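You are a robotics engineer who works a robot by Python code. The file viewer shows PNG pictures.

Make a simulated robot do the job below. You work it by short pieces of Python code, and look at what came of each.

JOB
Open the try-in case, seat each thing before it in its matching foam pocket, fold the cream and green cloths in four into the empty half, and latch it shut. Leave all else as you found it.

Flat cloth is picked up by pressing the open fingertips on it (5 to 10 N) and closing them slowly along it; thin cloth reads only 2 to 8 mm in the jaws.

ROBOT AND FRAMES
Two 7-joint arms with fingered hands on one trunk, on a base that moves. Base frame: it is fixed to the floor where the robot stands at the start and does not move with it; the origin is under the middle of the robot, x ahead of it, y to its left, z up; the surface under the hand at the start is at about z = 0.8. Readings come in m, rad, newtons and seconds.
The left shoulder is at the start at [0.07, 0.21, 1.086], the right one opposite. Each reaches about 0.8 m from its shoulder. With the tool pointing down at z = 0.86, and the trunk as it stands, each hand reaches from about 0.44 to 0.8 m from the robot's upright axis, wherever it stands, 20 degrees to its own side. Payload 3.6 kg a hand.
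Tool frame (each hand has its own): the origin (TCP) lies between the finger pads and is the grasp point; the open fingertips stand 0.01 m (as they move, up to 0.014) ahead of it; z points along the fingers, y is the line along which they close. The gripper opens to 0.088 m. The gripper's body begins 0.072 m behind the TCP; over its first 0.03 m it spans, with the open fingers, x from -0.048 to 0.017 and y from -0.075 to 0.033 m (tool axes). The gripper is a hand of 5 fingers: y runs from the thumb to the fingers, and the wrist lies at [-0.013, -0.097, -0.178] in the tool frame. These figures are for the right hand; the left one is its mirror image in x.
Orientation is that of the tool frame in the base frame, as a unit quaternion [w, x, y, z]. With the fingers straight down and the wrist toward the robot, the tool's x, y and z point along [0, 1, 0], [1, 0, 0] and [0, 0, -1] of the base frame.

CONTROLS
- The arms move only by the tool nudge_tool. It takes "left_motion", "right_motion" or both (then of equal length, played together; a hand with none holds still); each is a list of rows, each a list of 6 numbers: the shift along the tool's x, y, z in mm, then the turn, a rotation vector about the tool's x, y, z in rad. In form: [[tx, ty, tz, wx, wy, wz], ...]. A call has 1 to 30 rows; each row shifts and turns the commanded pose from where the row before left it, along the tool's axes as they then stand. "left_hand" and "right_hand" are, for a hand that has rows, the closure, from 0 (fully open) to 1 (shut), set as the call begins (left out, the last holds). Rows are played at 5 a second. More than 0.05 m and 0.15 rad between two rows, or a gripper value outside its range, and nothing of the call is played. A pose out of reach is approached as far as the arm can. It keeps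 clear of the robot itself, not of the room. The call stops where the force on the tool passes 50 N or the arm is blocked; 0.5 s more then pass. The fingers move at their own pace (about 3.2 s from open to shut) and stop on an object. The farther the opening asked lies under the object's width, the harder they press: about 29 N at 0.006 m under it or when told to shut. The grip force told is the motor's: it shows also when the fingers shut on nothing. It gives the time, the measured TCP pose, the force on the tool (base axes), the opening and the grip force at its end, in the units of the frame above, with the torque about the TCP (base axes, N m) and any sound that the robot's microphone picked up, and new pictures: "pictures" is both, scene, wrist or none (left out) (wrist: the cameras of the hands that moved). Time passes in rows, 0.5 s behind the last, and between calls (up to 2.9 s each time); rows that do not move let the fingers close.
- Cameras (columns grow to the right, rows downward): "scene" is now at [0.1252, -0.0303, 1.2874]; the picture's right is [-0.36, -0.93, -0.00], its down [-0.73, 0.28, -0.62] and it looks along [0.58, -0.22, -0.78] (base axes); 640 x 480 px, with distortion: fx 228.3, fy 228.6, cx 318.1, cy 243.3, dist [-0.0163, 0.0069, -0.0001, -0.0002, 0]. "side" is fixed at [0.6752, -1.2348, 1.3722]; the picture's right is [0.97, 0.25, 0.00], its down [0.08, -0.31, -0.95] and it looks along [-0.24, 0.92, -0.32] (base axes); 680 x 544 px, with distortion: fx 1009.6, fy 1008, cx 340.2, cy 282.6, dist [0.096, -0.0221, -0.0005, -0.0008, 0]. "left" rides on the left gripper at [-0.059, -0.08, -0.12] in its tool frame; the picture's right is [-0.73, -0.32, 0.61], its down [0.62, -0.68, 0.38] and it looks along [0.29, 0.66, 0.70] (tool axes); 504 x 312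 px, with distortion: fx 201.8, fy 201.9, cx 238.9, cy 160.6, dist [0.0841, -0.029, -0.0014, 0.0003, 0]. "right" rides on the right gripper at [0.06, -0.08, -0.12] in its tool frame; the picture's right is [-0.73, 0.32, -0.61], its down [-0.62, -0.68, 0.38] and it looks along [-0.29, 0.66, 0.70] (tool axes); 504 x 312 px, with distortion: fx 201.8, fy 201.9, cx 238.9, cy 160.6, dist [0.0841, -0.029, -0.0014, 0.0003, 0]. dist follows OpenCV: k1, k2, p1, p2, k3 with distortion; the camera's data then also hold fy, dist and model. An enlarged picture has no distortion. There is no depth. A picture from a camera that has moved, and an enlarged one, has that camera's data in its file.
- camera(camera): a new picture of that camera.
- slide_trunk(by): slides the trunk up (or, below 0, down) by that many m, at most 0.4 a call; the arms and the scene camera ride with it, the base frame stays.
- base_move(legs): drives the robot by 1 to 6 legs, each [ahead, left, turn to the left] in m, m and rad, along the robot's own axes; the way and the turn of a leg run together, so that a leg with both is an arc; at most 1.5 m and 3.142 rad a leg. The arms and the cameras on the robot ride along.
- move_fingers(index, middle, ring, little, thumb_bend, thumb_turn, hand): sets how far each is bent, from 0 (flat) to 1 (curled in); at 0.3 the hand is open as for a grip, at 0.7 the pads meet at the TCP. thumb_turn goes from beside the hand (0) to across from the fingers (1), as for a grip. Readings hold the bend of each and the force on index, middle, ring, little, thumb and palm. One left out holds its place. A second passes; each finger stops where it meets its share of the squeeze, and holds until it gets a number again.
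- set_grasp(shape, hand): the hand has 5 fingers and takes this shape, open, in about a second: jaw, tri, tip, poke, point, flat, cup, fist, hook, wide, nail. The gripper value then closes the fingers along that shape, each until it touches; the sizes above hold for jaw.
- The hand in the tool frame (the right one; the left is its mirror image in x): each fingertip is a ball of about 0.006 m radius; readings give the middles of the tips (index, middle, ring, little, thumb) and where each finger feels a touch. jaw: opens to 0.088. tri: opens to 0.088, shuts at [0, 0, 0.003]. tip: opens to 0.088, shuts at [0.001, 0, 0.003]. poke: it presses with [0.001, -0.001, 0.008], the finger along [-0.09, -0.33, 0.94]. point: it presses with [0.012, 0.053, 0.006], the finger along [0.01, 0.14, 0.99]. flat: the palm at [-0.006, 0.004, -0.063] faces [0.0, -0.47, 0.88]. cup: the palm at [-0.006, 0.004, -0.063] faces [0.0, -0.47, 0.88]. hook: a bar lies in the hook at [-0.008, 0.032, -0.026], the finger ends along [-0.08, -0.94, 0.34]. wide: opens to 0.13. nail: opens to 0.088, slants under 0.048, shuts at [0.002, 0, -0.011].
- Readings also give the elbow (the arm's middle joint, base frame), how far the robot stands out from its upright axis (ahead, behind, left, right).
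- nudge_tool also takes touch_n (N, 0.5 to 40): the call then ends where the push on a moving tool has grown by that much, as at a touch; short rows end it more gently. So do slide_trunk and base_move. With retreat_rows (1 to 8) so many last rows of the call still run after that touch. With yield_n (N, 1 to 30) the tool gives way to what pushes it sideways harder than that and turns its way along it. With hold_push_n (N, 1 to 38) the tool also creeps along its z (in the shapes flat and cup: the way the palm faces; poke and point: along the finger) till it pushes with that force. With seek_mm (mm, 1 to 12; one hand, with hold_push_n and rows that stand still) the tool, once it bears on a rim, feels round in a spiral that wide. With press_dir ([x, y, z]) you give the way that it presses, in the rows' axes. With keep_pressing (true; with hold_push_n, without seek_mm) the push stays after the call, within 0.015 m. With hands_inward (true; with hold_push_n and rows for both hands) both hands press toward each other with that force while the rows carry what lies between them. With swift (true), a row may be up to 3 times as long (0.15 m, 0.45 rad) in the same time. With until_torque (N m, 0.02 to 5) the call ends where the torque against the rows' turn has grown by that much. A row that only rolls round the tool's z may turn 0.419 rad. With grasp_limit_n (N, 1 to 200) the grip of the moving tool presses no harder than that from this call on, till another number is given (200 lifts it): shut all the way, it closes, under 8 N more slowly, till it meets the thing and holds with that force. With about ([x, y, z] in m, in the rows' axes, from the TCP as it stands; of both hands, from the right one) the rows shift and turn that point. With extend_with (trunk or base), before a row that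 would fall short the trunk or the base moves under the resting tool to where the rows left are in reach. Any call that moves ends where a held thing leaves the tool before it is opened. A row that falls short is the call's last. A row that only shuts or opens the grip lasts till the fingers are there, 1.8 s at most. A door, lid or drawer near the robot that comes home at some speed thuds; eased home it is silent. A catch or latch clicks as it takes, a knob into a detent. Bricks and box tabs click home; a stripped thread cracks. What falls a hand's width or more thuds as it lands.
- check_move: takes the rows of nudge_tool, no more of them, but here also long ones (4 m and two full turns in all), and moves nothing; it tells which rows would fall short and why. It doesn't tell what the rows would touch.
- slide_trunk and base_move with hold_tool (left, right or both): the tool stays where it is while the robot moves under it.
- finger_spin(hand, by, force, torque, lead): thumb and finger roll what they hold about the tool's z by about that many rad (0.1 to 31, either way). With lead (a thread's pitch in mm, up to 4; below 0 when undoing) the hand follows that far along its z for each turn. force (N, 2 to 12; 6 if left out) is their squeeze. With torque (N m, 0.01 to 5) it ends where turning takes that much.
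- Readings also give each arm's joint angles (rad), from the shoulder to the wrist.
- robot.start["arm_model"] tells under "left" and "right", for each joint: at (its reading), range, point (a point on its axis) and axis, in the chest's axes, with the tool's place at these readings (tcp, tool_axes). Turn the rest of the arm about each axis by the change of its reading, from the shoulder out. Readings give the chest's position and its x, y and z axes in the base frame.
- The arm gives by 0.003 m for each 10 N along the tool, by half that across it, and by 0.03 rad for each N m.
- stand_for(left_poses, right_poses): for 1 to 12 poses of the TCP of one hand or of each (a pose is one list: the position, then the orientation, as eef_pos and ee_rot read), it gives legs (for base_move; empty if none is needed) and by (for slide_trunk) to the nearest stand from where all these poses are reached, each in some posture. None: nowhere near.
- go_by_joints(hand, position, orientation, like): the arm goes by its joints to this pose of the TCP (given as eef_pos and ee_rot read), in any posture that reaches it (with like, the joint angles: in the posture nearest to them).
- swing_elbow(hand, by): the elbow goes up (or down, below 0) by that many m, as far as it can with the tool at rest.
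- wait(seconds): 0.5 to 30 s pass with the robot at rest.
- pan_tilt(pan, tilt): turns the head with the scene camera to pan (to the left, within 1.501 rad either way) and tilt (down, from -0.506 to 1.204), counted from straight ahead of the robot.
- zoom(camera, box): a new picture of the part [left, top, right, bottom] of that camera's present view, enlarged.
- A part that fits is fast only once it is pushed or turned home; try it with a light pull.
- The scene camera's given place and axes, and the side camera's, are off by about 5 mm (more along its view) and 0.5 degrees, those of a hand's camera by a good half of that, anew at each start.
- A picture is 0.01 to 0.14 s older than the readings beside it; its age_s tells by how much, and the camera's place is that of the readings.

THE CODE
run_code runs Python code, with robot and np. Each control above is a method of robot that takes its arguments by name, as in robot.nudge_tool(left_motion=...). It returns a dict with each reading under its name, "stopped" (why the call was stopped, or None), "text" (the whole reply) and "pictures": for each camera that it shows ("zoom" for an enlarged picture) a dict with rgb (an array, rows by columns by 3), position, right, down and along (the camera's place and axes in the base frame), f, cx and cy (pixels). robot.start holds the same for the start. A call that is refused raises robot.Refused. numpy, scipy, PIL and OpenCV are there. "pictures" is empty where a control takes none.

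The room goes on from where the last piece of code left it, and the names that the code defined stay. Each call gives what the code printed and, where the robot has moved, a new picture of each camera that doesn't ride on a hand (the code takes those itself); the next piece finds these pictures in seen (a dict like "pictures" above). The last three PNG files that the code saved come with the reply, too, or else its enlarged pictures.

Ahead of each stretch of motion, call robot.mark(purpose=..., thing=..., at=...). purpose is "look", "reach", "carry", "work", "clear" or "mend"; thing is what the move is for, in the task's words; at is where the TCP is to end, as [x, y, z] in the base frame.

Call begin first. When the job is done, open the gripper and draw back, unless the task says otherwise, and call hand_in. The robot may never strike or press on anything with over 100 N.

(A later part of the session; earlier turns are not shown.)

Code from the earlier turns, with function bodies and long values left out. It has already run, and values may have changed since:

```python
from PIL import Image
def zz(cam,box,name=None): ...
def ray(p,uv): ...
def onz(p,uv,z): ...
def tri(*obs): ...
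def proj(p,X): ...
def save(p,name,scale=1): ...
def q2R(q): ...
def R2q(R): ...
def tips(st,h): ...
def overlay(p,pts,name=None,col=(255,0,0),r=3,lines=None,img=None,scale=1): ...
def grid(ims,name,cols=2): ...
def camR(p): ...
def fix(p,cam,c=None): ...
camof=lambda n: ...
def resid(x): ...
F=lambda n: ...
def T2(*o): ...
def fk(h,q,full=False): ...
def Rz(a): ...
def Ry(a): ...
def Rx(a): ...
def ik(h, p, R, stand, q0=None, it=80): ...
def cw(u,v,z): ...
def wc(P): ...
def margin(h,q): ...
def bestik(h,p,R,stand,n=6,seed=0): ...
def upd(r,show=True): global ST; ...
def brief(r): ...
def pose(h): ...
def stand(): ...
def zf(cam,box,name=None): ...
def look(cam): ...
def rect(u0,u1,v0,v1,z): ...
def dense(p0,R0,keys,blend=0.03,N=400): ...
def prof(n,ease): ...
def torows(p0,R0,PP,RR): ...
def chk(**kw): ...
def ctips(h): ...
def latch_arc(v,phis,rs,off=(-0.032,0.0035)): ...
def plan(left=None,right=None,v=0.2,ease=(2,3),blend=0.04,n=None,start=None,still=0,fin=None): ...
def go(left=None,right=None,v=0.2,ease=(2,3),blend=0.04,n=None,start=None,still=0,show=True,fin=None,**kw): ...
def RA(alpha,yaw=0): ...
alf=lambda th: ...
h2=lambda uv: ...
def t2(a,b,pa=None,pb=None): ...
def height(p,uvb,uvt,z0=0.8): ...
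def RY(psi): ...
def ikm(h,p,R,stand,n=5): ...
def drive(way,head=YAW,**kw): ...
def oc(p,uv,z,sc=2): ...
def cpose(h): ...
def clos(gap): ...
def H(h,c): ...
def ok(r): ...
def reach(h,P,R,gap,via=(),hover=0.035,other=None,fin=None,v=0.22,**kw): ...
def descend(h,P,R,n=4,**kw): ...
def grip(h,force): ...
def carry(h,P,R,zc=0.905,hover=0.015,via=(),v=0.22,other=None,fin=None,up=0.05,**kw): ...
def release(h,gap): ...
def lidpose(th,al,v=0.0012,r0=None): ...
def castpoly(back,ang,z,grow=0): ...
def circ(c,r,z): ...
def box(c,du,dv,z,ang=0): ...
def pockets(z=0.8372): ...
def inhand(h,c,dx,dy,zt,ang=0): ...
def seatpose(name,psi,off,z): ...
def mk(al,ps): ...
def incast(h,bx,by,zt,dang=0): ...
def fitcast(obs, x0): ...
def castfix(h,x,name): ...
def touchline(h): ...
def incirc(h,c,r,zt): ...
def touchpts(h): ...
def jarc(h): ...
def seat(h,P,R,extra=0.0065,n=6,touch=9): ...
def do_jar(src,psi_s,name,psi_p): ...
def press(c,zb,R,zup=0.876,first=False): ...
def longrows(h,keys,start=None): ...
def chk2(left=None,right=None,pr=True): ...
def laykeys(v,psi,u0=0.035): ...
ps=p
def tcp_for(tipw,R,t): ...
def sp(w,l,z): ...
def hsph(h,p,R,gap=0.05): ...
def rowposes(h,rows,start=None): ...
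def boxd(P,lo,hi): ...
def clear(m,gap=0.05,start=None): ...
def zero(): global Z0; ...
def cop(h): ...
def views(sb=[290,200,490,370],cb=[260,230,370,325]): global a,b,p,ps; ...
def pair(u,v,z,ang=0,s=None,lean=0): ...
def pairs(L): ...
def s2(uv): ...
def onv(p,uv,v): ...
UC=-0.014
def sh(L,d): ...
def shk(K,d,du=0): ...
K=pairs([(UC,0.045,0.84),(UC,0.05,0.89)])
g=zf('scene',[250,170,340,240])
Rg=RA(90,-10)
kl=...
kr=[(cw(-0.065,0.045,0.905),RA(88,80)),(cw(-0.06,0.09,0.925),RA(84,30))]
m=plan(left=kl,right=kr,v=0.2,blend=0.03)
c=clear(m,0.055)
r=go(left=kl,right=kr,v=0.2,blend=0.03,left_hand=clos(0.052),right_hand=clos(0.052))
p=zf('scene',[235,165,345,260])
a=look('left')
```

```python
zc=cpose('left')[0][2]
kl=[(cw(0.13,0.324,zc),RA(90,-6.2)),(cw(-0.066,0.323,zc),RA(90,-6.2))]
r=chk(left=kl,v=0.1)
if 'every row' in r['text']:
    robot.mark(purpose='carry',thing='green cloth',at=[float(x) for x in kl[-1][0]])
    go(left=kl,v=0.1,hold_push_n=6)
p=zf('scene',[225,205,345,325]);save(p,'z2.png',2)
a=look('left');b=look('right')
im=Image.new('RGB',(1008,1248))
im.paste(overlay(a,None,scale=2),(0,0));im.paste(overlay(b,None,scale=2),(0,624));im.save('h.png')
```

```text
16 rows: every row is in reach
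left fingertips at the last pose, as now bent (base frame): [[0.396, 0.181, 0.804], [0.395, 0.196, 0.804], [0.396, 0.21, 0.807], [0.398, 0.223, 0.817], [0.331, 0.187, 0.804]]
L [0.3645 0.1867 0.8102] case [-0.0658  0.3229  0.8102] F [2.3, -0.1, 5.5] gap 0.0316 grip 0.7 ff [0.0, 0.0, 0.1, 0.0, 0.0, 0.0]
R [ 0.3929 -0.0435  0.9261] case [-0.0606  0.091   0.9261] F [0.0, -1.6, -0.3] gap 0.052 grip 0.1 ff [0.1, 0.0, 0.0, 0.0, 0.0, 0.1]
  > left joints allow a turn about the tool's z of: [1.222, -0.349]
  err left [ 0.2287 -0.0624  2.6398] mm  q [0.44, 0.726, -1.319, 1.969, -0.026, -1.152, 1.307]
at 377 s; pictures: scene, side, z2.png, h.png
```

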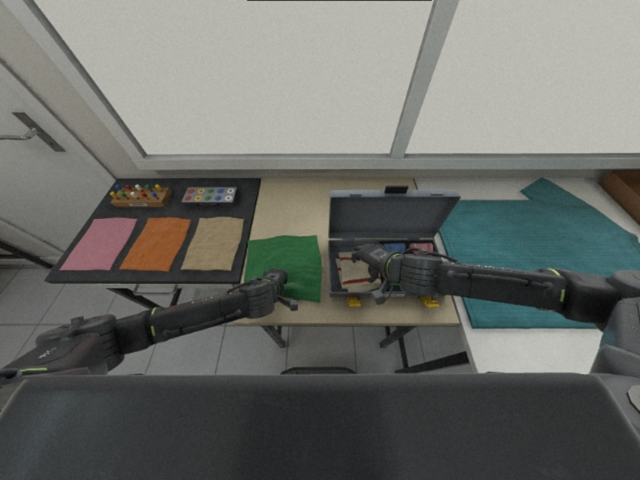

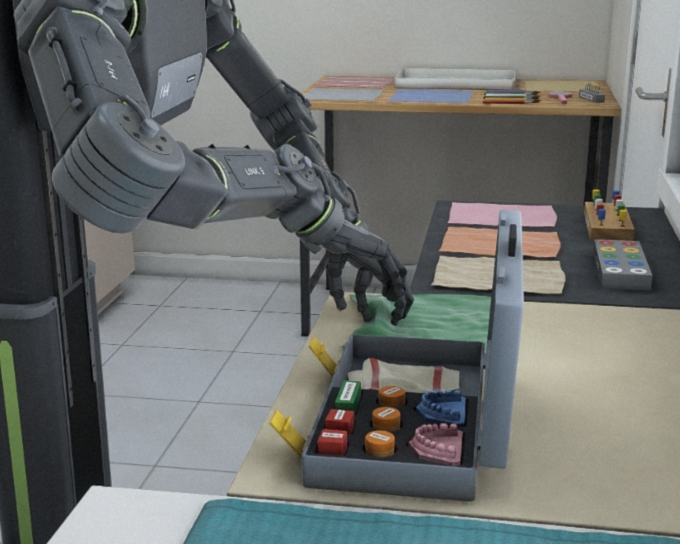

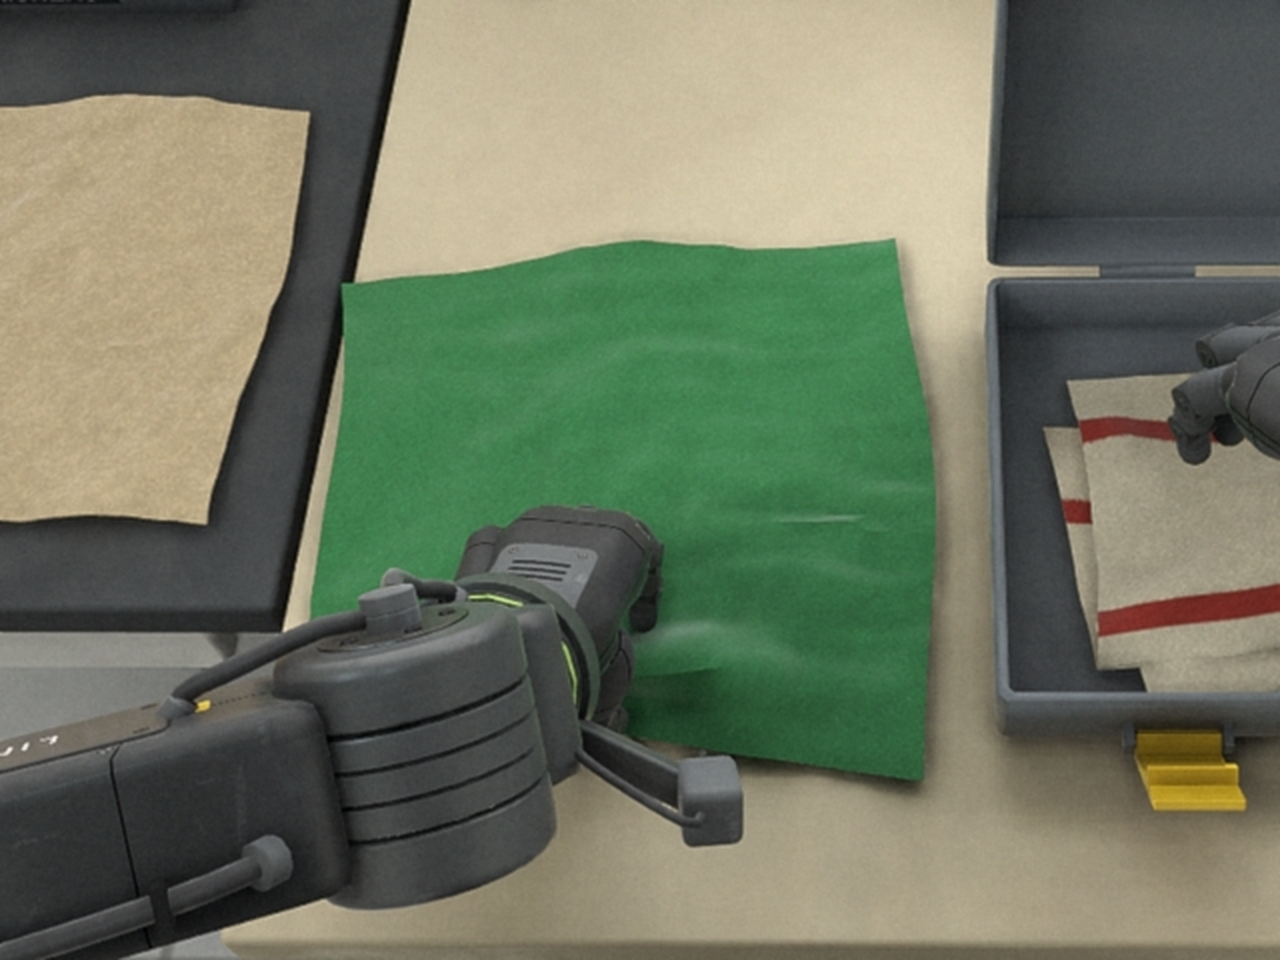

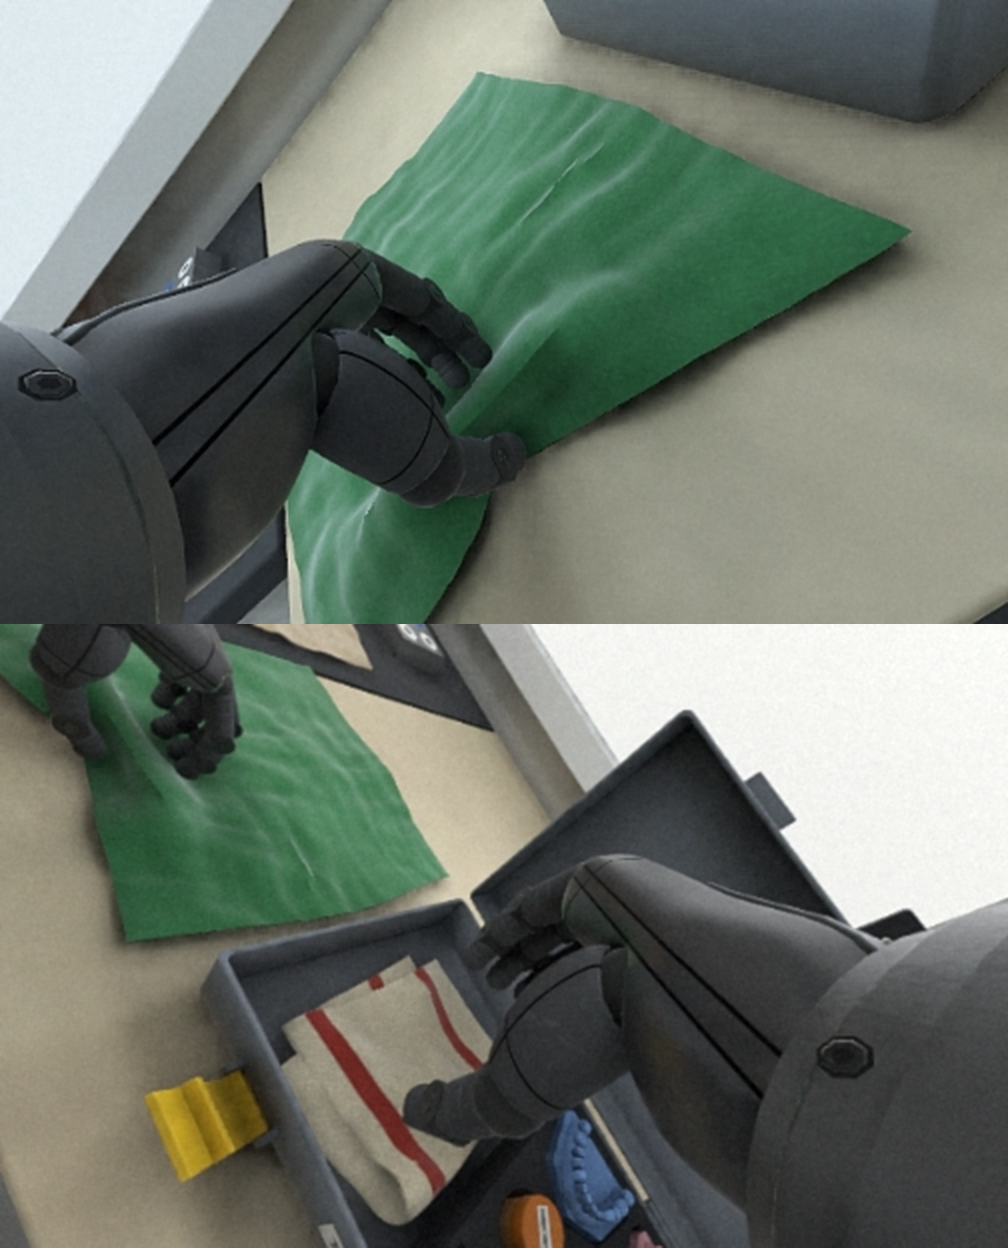

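```python
print(ctips('left'))
robot.mark(purpose='work',thing='green cloth',at=[float(x) for x in pose('left')[0]])
upd(robot.nudge_tool(left_motion=[[0,-2.5,-0.3,0,0,0]]*3+[[0]*6]*2,left_hand=clos(0.056)))
print(ctips('left'))
p=zf('scene',[225,205,345,325]);save(p,'z2.png',2)
a=look('left');b=look('right')
im=Image.new('RGB',(1008,1248))
im.paste(overlay(a,None,scale=2),(0,0));im.paste(overlay(b,None,scale=2),(0,624));im.save('h.png')
```

```text
[[-0.044   0.3154  0.8072]
 [-0.0447  0.3295  0.8073]
 [-0.0473  0.3436  0.8103]
 [-0.0443  0.3567  0.8212]
 [-0.0867  0.3248  0.8082]]
L [0.3567 0.1863 0.8101] case [-0.0736  0.3233  0.8101] F [2.2, -0.2, 5.3] gap 0.0414 grip 11.1 ff [0.0, 0.1, 0.1, 0.0, 0.1, 0.0]
R [ 0.393  -0.0436  0.926 ] case [-0.0605  0.0909  0.926 ] F [0.1, -1.6, -0.6] gap 0.052 grip 0.0 ff [0.0, 0.1, 0.1, 0.1, 0.1, 0.1]
  > left joints allow a turn about the tool's z of: [1.222, -0.349]
[[-0.0457  0.3152  0.8069]
 [-0.0403  0.329   0.8071]
 [-0.0412  0.3431  0.8091]
 [-0.0408  0.3551  0.8197]
 [-0.0925  0.3245  0.8079]]
at 379 s; pictures: scene, side, z2.png, h.png
```

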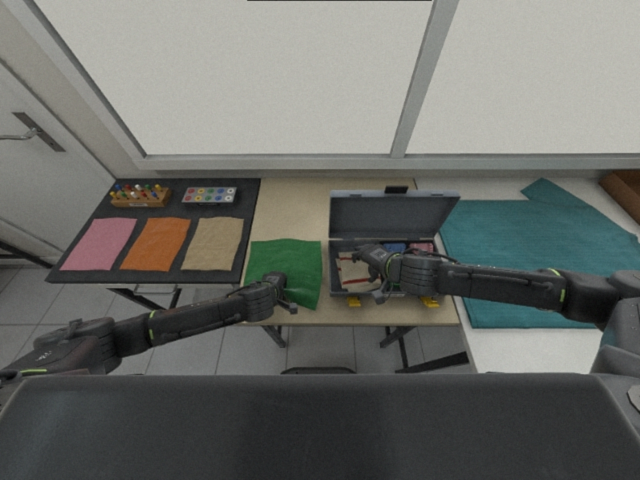

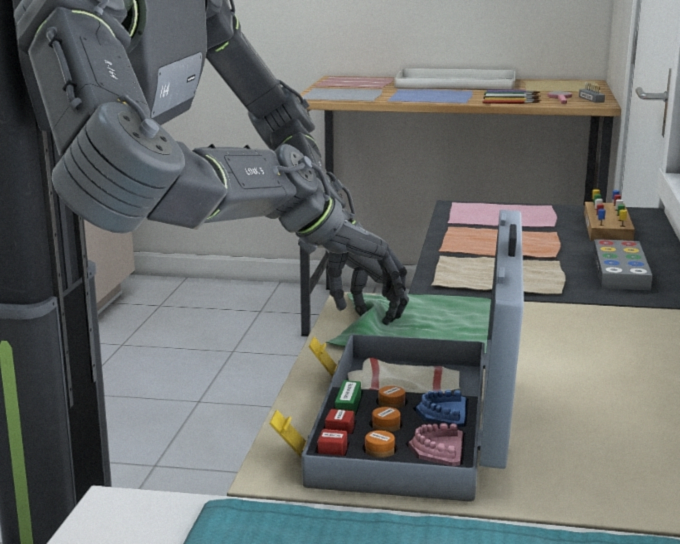

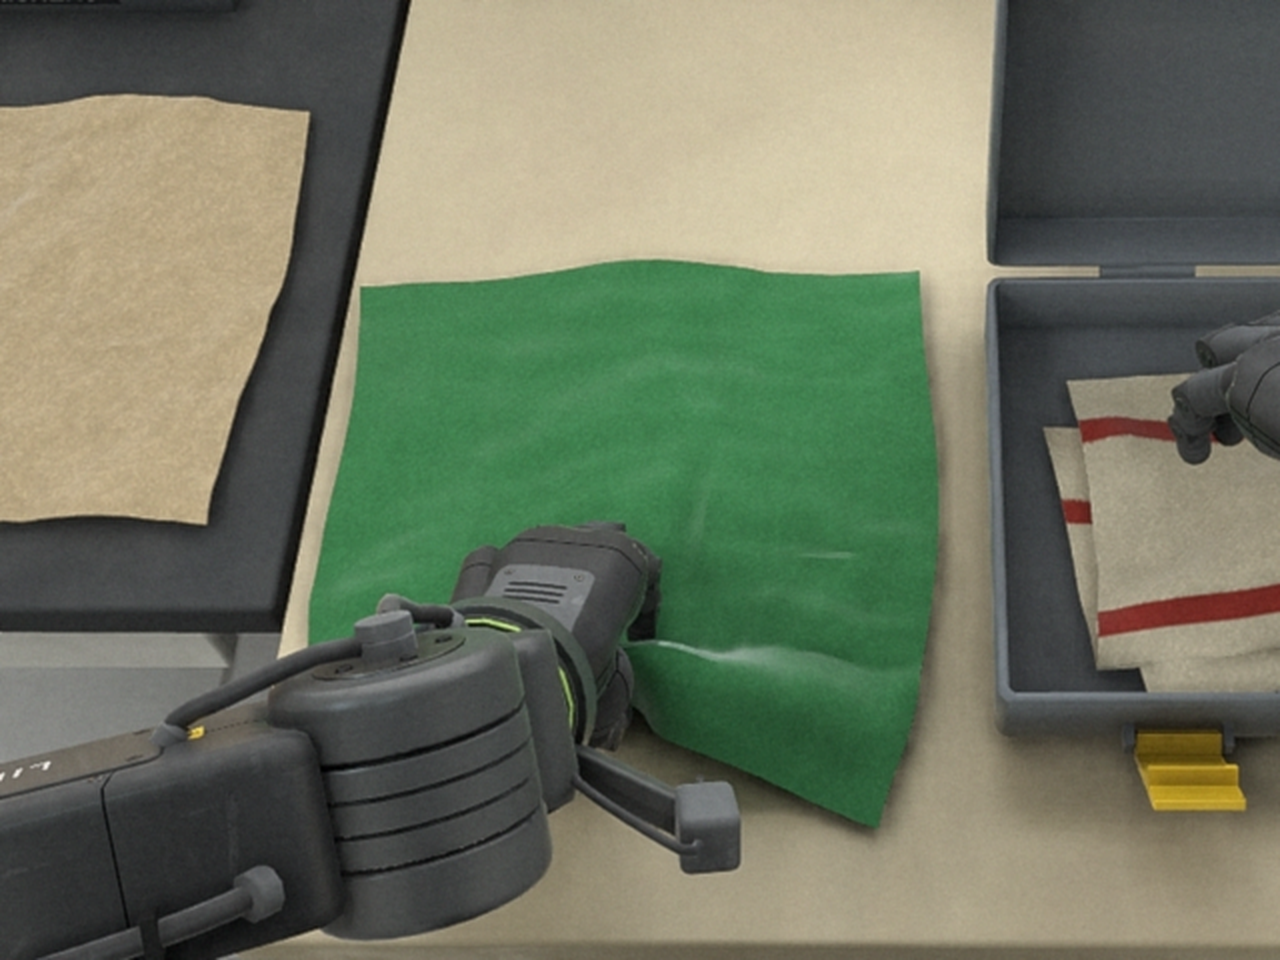

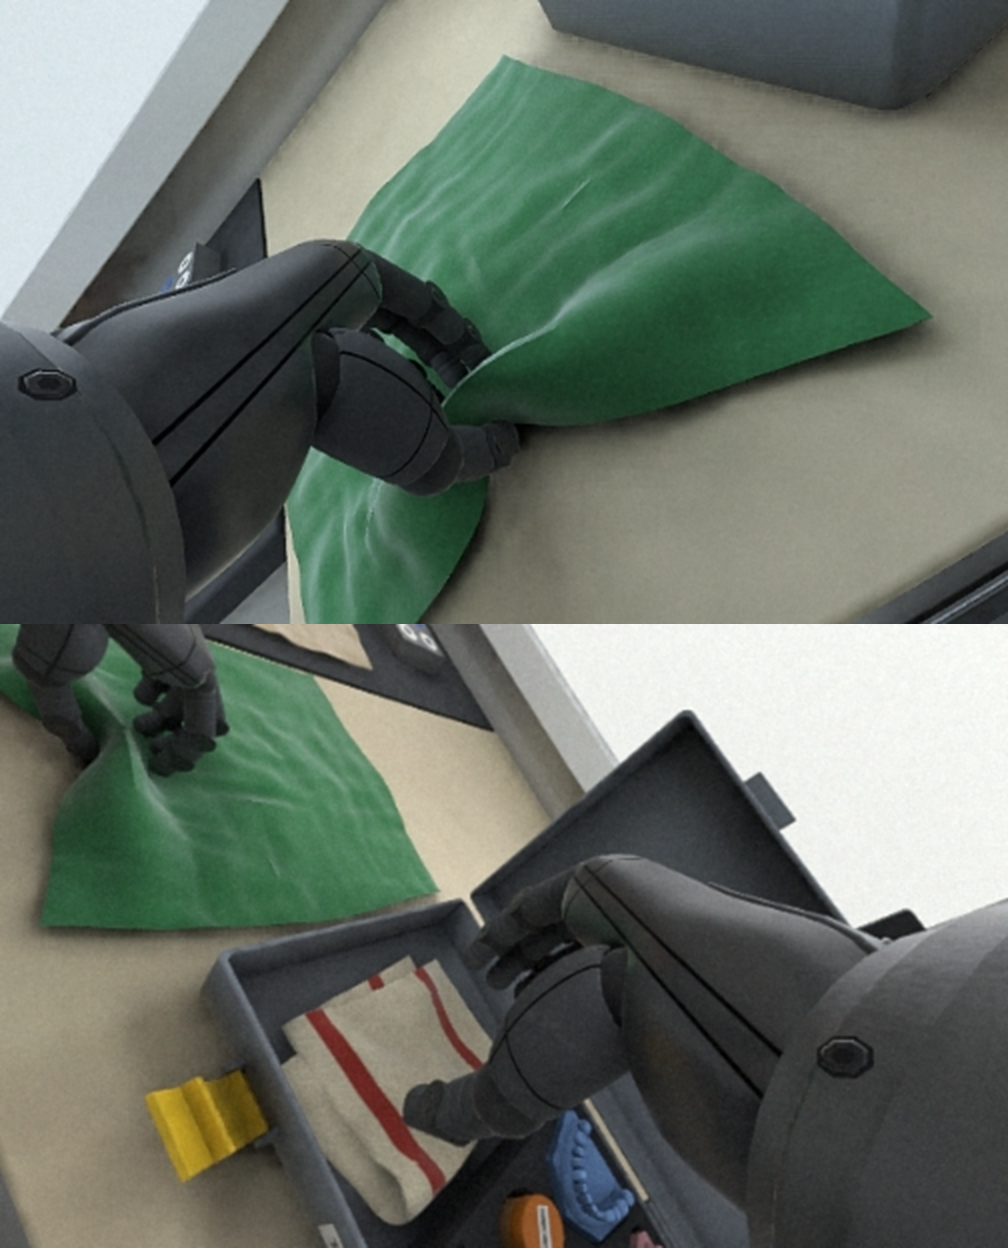

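```python
robot.mark(purpose='reach',thing='green cloth',at=[float(x) for x in cw(0.0,0.41,0.811)])
kl=[(cw(-0.0736,0.324,0.85),RA(90,-6)),(cw(-0.045,0.39,0.875),RA(90,-4))]
go(left=kl,v=0.1,ease=(3,2),blend=0.02)
p=zf('scene',[225,205,345,325]);save(p,'z2.png',2)
a=look('left');b=look('right')
im=Image.new('RGB',(1008,1248))
im.paste(overlay(a,None,scale=2),(0,0));im.paste(overlay(b,None,scale=2),(0,624));im.save('h.png')
```

```text
L [0.378  0.2562 0.8745] case [-0.0454  0.3907  0.8745] F [0.5, -0.8, -0.6] gap 0.0578 grip 0.0 ff [0.1, 0.0, 0.1, 0.0, 0.0, 0.0]
R [ 0.393  -0.0432  0.926 ] case [-0.0605  0.0913  0.926 ] F [0.0, -1.4, -0.7] gap 0.052 grip 0.1 ff [0.1, 0.1, 0.0, 0.1, 0.1, 0.1]
  > left joints allow a turn about the tool's z of: [4.189, -0.175]
  err left [-0.4531  0.6707 -0.5   ] mm  q [0.518, 0.963, -1.222, 2.143, 0.19, -1.147, 1.248]
at 382 s; pictures: scene, side, z2.png, h.png
```

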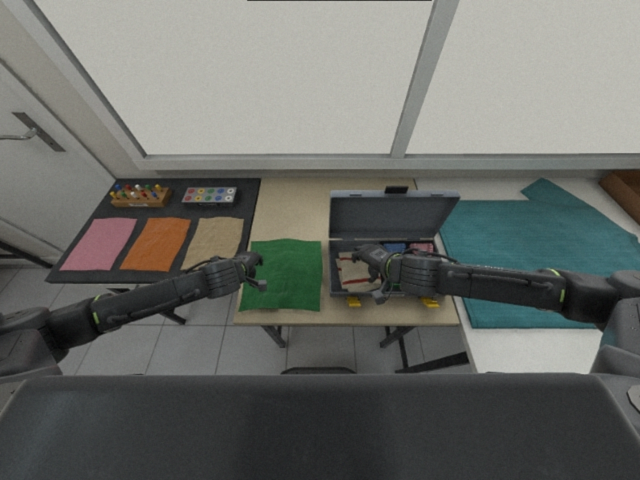

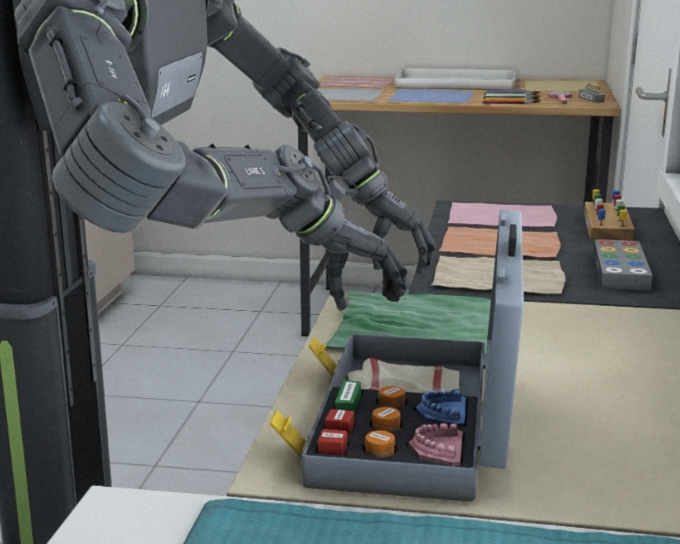

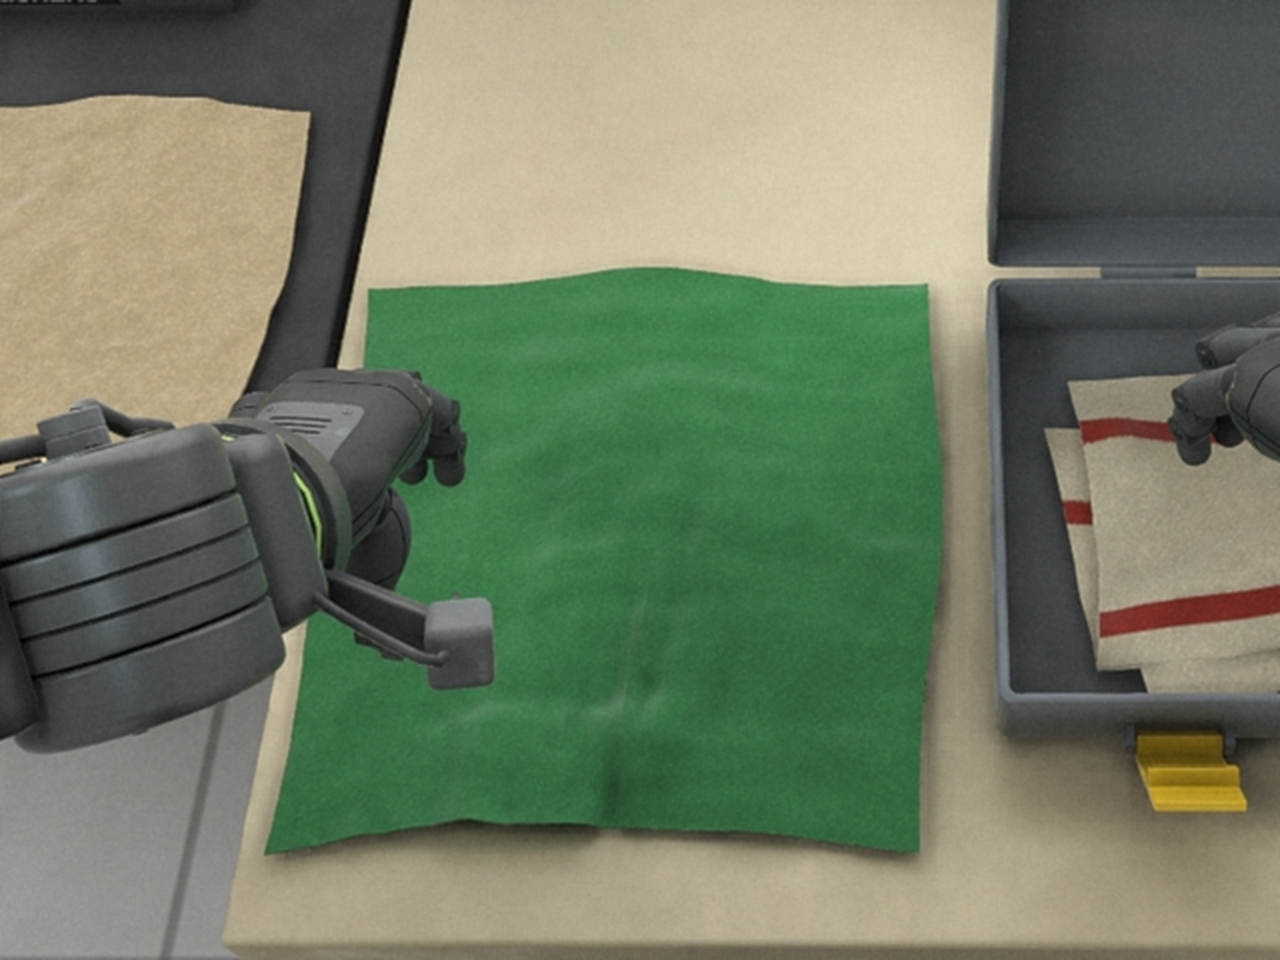

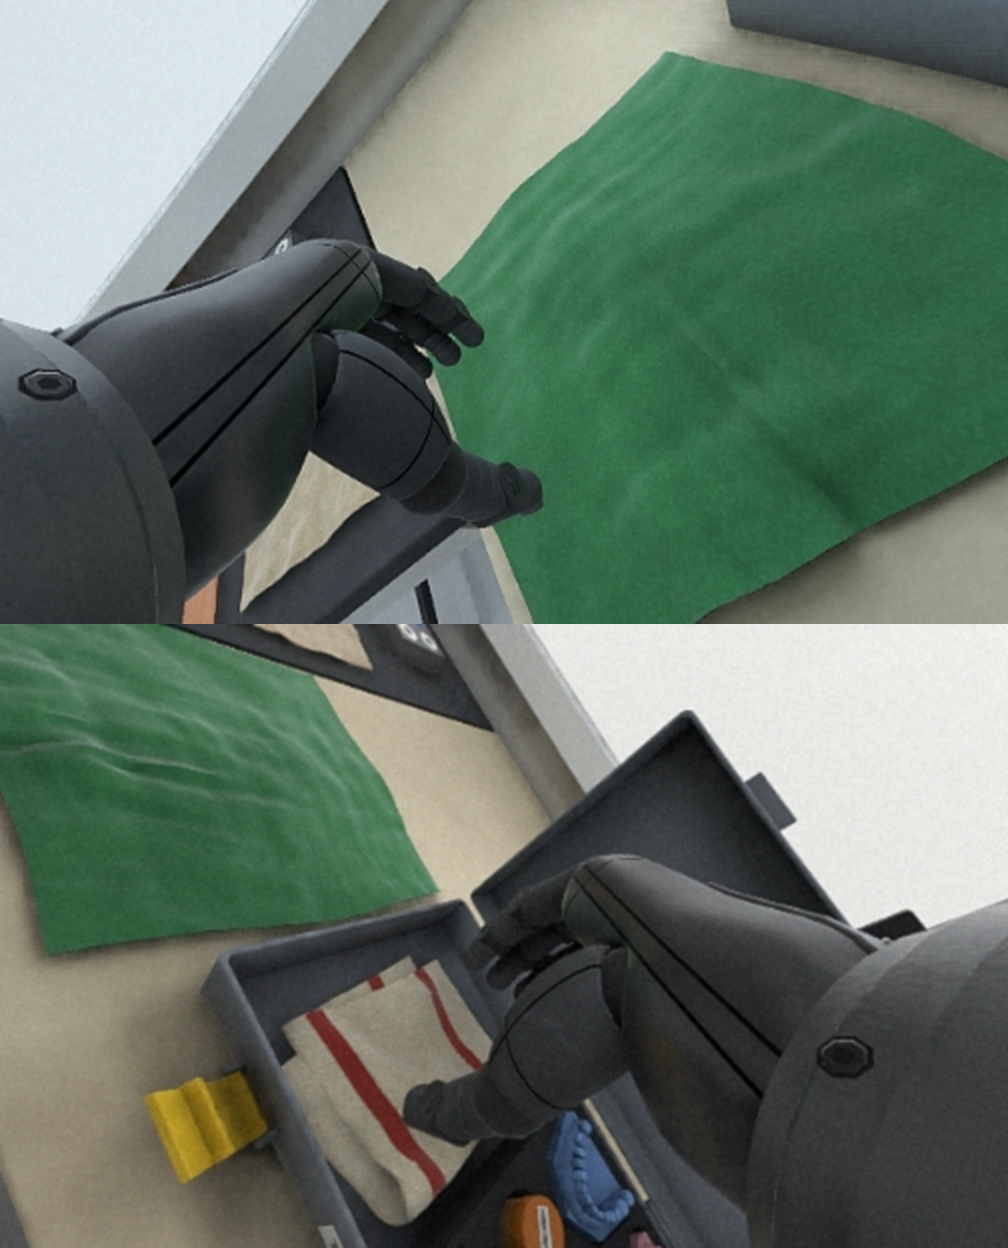

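```python
G={nm:oc(p,uv,0.803) for nm,uv in dict(NL=(265,854),NR=(920,853),FL=(369,289),FR=(928,284)).items()};print(G)
ML=(G['NL']+G['FL'])/2;MR=(G['NR']+G['FR'])/2;ang=np.degrees(np.arctan2(-(ML-MR)[0],(ML-MR)[1]));print(ML,MR,ang)
gc=(ML+MR)/2;ew=np.array([np.cos(np.radians(ang)),np.sin(np.radians(ang))]);el=np.array([-ew[1],ew[0]]);C=gc
GL=lambda z:sp(0.008,0.088,z);GRr=lambda z:sp(0.008,-0.088,z)
RL=RA(90.3,ang-3);RR=RA(89.8,ang+3)
kl=[(GL(0.86),RL),(GL(0.821),RL)];kr=[(cw(-0.02,0.205,0.905),RA(88,10)),(GRr(0.872),RR),(GRr(0.821),RR)]
m=plan(left=kl,right=kr,v=0.17,blend=0.03);r=robot.check_move(**m);print(len(m['left_motion']),r['text'][:200]);c=clear(m,0.055);print(wc(GL(0)),wc(GRr(0)))
if 'every row' in r['text'] and c>0.004:
    robot.mark(purpose='reach',thing='green cloth',at=[float(x) for x in GRr(0.811)])
    r=go(left=kl,right=kr,v=0.17,blend=0.03,left_hand=clos(0.052),right_hand=clos(0.052))
    if r['stopped'] is None:
        zero()
        go(left=[(GL(0.8115),RL)],right=[(GRr(0.811),RR)],n=3,ease=(1,2),still=4,hold_push_n=8)
        cop('left');cop('right');print(ctips('left'),ctips('right'))
```

```text
{'NL': array([-0.1357,  0.4499]), 'NR': array([-0.1372,  0.2072]), 'FL': array([0.1148, 0.4495]), 'FR': array([0.1153, 0.2007])}
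[-0.0105  0.4497] [-0.011  0.204] -0.1148214039884038
10 every row is in reach
left fingertips at the last pose, as now bent (base frame): [[0.453, 0.281, 0.817], [0.452, 0.295, 0.818], [0.451, 0.309, 0.821], [0.451, 0.321, 0.831], [0.384, 0.283, 0.818]]
ri
clearance mm: {'hands': (27, 9), 'r-wL': (20, 9)}
[-0.0025  0.4148  0.    ] [-0.0029  0.2388  0.    ]
L [0.4188 0.2847 0.8208] case [-0.0019  0.415   0.8208] F [0.0, -0.3, 0.0] gap 0.0537 grip 0.1 ff [0.0, 0.0, 0.1, 0.0, 0.1, 0.0]
R [0.4361 0.109  0.8208] case [-0.0023  0.2384  0.8208] F [-0.4, -0.6, -0.4] gap 0.0521 grip 0.0 ff [0.0, 0.0, 0.1, 0.0, 0.1, 0.0]
  > left joints allow a turn about the tool's z of: [0.698, -0.524]
  > right joints allow a turn about the tool's z of: [0.175, -1.222]
  err left [ 0.5844  0.2179 -0.2   ] mm  q [0.515, 0.885, -1.215, 1.859, 0.187, -0.956, 1.196]
  err right [ 0.6022 -0.3326 -0.2   ] mm  q [0.764, 0.283, -1.543, 1.6, 0.129, -1.29, 1.468]
L [0.4186 0.2829 0.8102] case [-0.0023  0.4132  0.8102] F [1.4, 0.7, 7.2] gap 0.0523 grip 0.1 ff [0.0, 0.0, 0.0, 0.1, 0.1, 0.0]
R [0.4356 0.1089 0.8095] case [-0.0028  0.2384  0.8095] F [1.4, -2.3, 7.7] gap 0.0543 grip 7.6 ff [0.1, 0.1, 0.0, 0.0, 0.0, 0.0]
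  > left joints allow a turn about the tool's z of: [0.698, -0.524]
  > right joints allow a turn about the tool's z of: [0.175, -1.222]
  err left [ 0.3844 -1.5821 -1.3   ] mm  q [0.496, 0.867, -1.211, 1.82, 0.164, -0.922, 1.204]
  err right [ 0.1022 -0.4326 -1.5   ] mm  q [0.744, 0.271, -1.541, 1.557, 0.108, -1.264, 1.475]
left push 7.2 cop x,y mm 5 15
right push 8.1 cop x,y mm 5 -20
[[ 0.0297  0.4069  0.8071]
 [ 0.0299  0.4208  0.8069]
 [ 0.0321  0.4337  0.8108]
 [ 0.034   0.4479  0.8204]
 [-0.0348  0.4155  0.8075]] [[ 0.0287  0.2452  0.8068]
 [ 0.0294  0.2311  0.8074]
 [ 0.03    0.2168  0.8095]
 [ 0.0325  0.203   0.8199]
 [-0.0364  0.2366  0.806 ]]
at 387 s; pictures: scene, side
```

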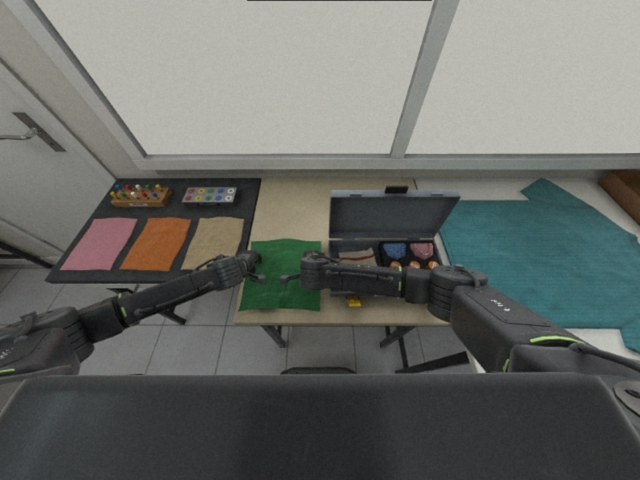

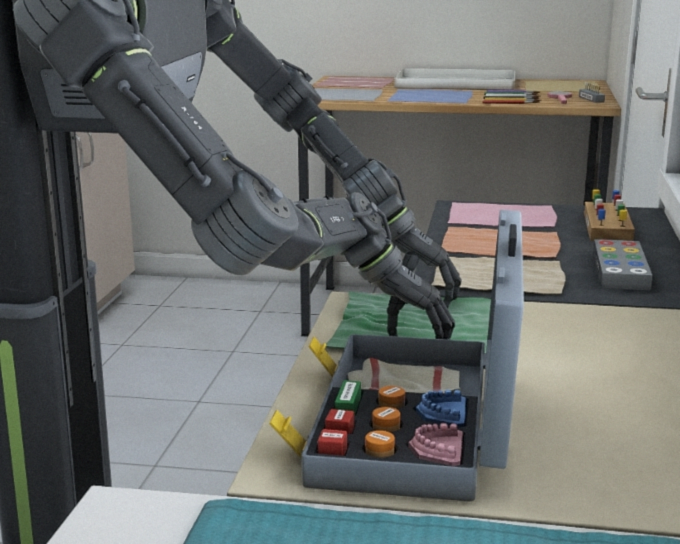

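```python
robot.mark(purpose='work',thing='green cloth',at=[float(x) for x in GRr(0.81)])
r=upd(robot.nudge_tool(left_motion=[[0,0,0.3,0,0,0]]+[[0,0,0.06,0.0003,0,0]]*7+[[0]*6]*3,right_motion=[[0,0,0.2,0.009,0,0]]+[[0,0,0.06,0.001,0,0]]*7+[[0]*6]*3,left_hand=1,right_hand=1,hold_push_n=9,grasp_limit_n=20))
print(ctips('left'),ctips('right'))
views([310,270,510,370],[225,205,345,325])
```

```text
L [0.4176 0.2825 0.8109] case [-0.0033  0.4129  0.8109] F [-0.5, -0.6, 9.2] gap 0.0 grip 20.1 ff [0.0, 0.0, 0.0, 0.0, 0.1, 0.0]
R [0.4347 0.1102 0.8097] case [-0.0036  0.2398  0.8097] F [0.2, 1.1, 10.9] gap 0.0037 grip 20.2 ff [0.0, 0.0, 0.1, 0.1, 0.0, 0.0]
  > left joints allow a turn about the tool's z of: [0.698, -0.524]
  > right joints allow a turn about the tool's z of: [0.175, -1.047]
[[-0.0025  0.4085  0.8089]
 [-0.0015  0.4224  0.8075]
 [-0.0033  0.4362  0.8099]
 [-0.0015  0.4493  0.8204]
 [-0.0135  0.4146  0.8079]] [[ 0.0063  0.2462  0.8052]
 [ 0.0036  0.231   0.8073]
 [-0.0001  0.2165  0.8088]
 [ 0.0013  0.2045  0.8198]
 [-0.0054  0.2414  0.8098]]
at 390 s; pictures: scene, side, h.png, z.png, z2.png
```

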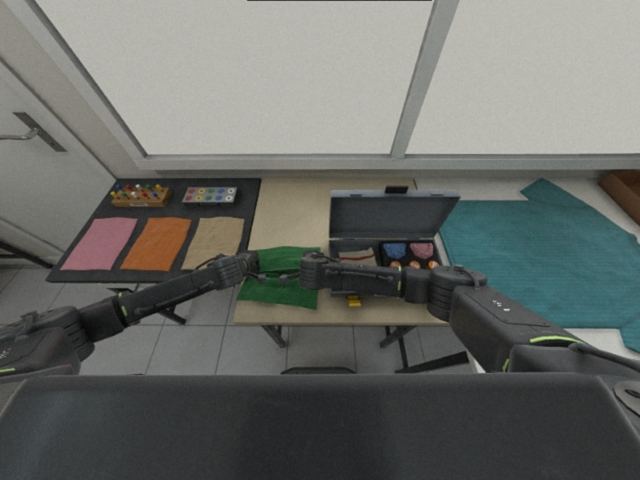

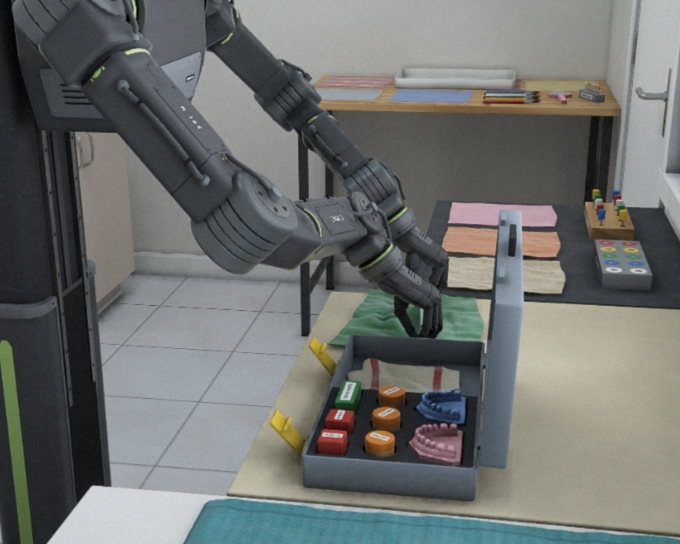

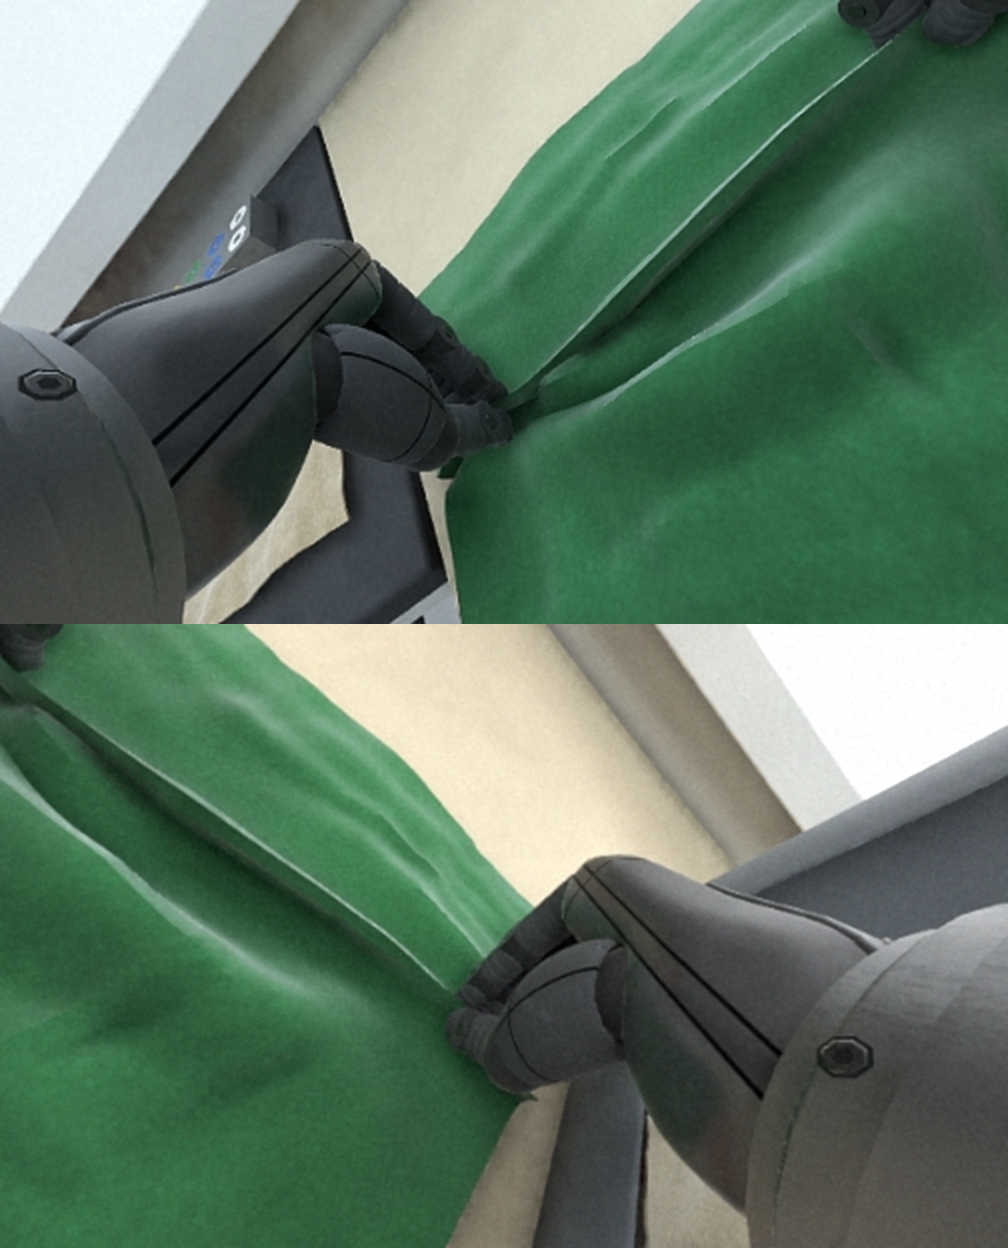

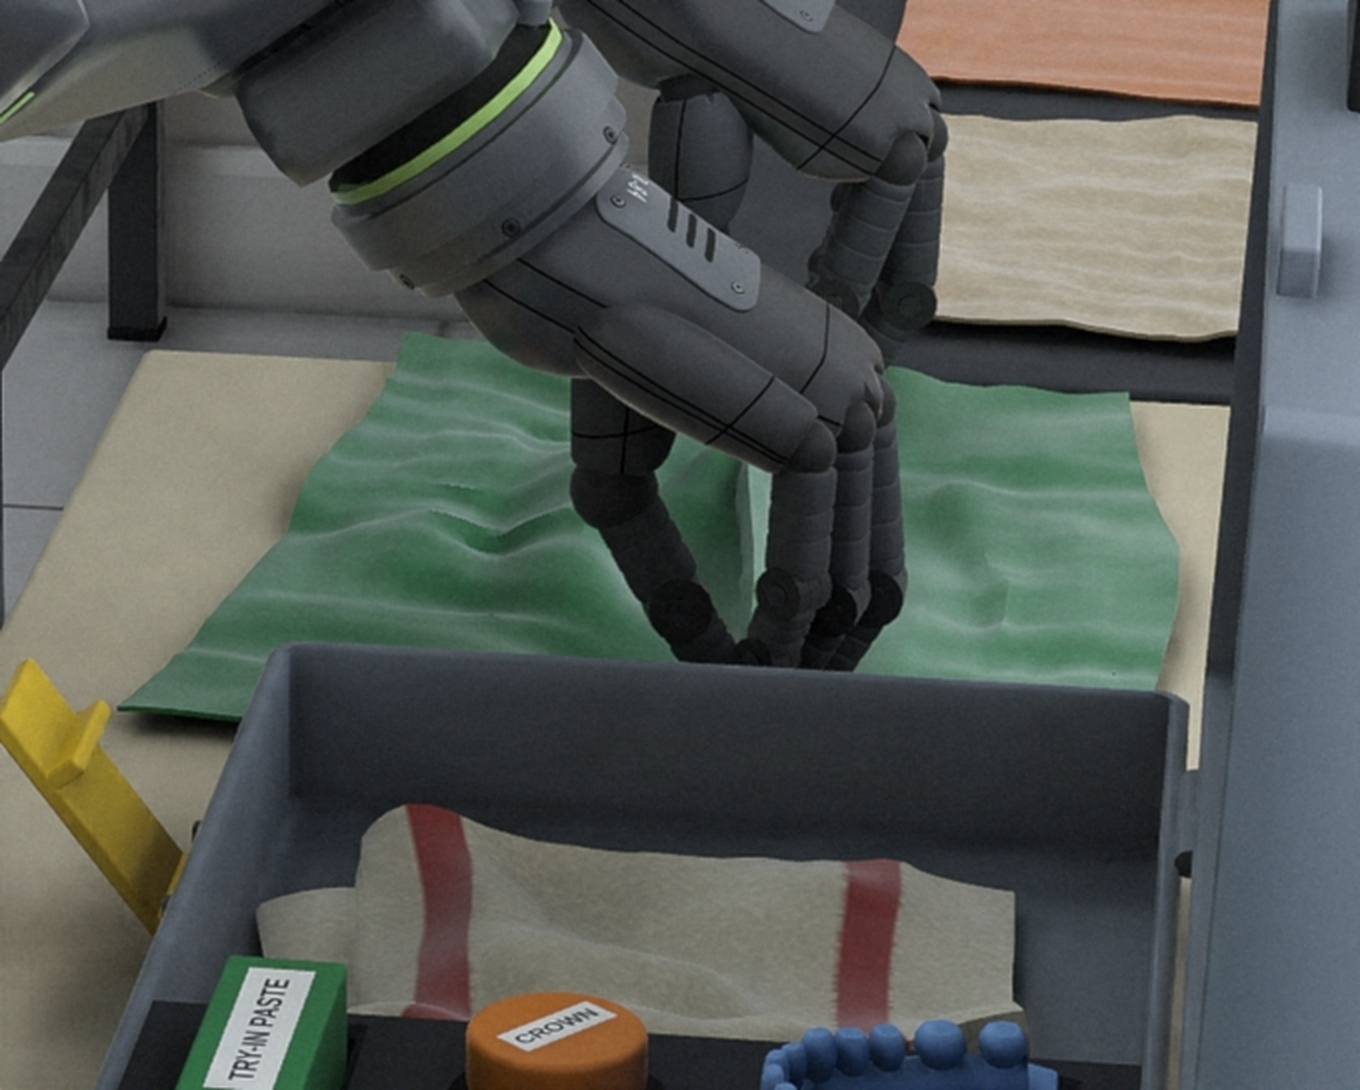

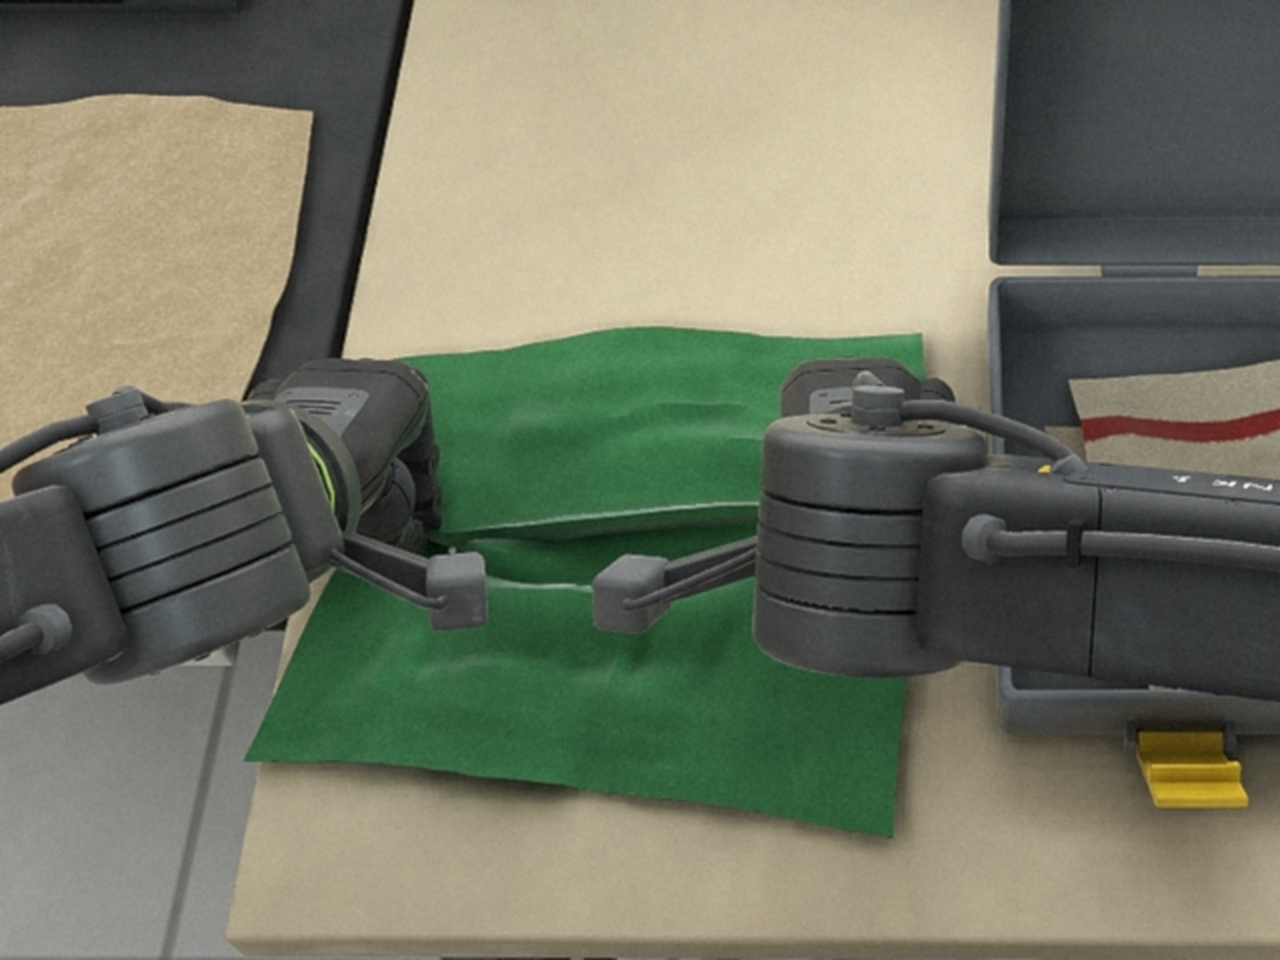

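```python
G={nm:oc(p,uv,0.803) for nm,uv in dict(NL=(245,761),NR=(893,837),FR=(921,333)).items()};print(G,oc(ps,(1129,393),0.803))
robot.mark(purpose='mend',thing='green cloth',at=[float(x) for x in cw(-0.01,0.24,0.81)])
go(right=[(cw(-0.004,0.24,0.816),RA(90,3)),(cw(-0.011,0.24,0.822),RA(90,3))],n=3,ease=(1,1),blend=0.002,still=4,right_hand=clos(0.046))
print(ctips('right'))
p=zf('scene',[225,205,345,325]);save(p,'z2.png',2)
b=look('right');save(b,'h.png',2)
```

```text
{'NL': array([-0.1015,  0.4648]), 'NR': array([-0.1324,  0.2177]), 'FR': array([0.0889, 0.2048])} [0.0756 0.4572]
L [0.4183 0.2824 0.8106] case [-0.0027  0.4127  0.8106] F [-1.3, -1.2, 8.5] gap 0.0 grip 20.1 ff [0.0, 0.1, 0.1, 0.0, 0.0, 0.0]
R [0.4282 0.1092 0.8212] case [-0.0102  0.2394  0.8212] F [0.0, -0.8, -1.2] gap 0.0461 grip 0.0 ff [0.0, 0.0, 0.0, 0.0, 0.0, 0.1]
  > right joints allow a turn about the tool's z of: [0.175, -1.222]
  err right [ 0.8898 -0.4904 -0.8   ] mm  q [0.747, 0.279, -1.527, 1.611, 0.131, -1.314, 1.454]
[[ 0.0174  0.2454  0.8184]
 [ 0.0193  0.2314  0.8175]
 [ 0.0201  0.2176  0.8204]
 [ 0.0232  0.2056  0.8311]
 [-0.0403  0.2381  0.8186]]
at 393 s; pictures: scene, side, z2.png, h.png
```

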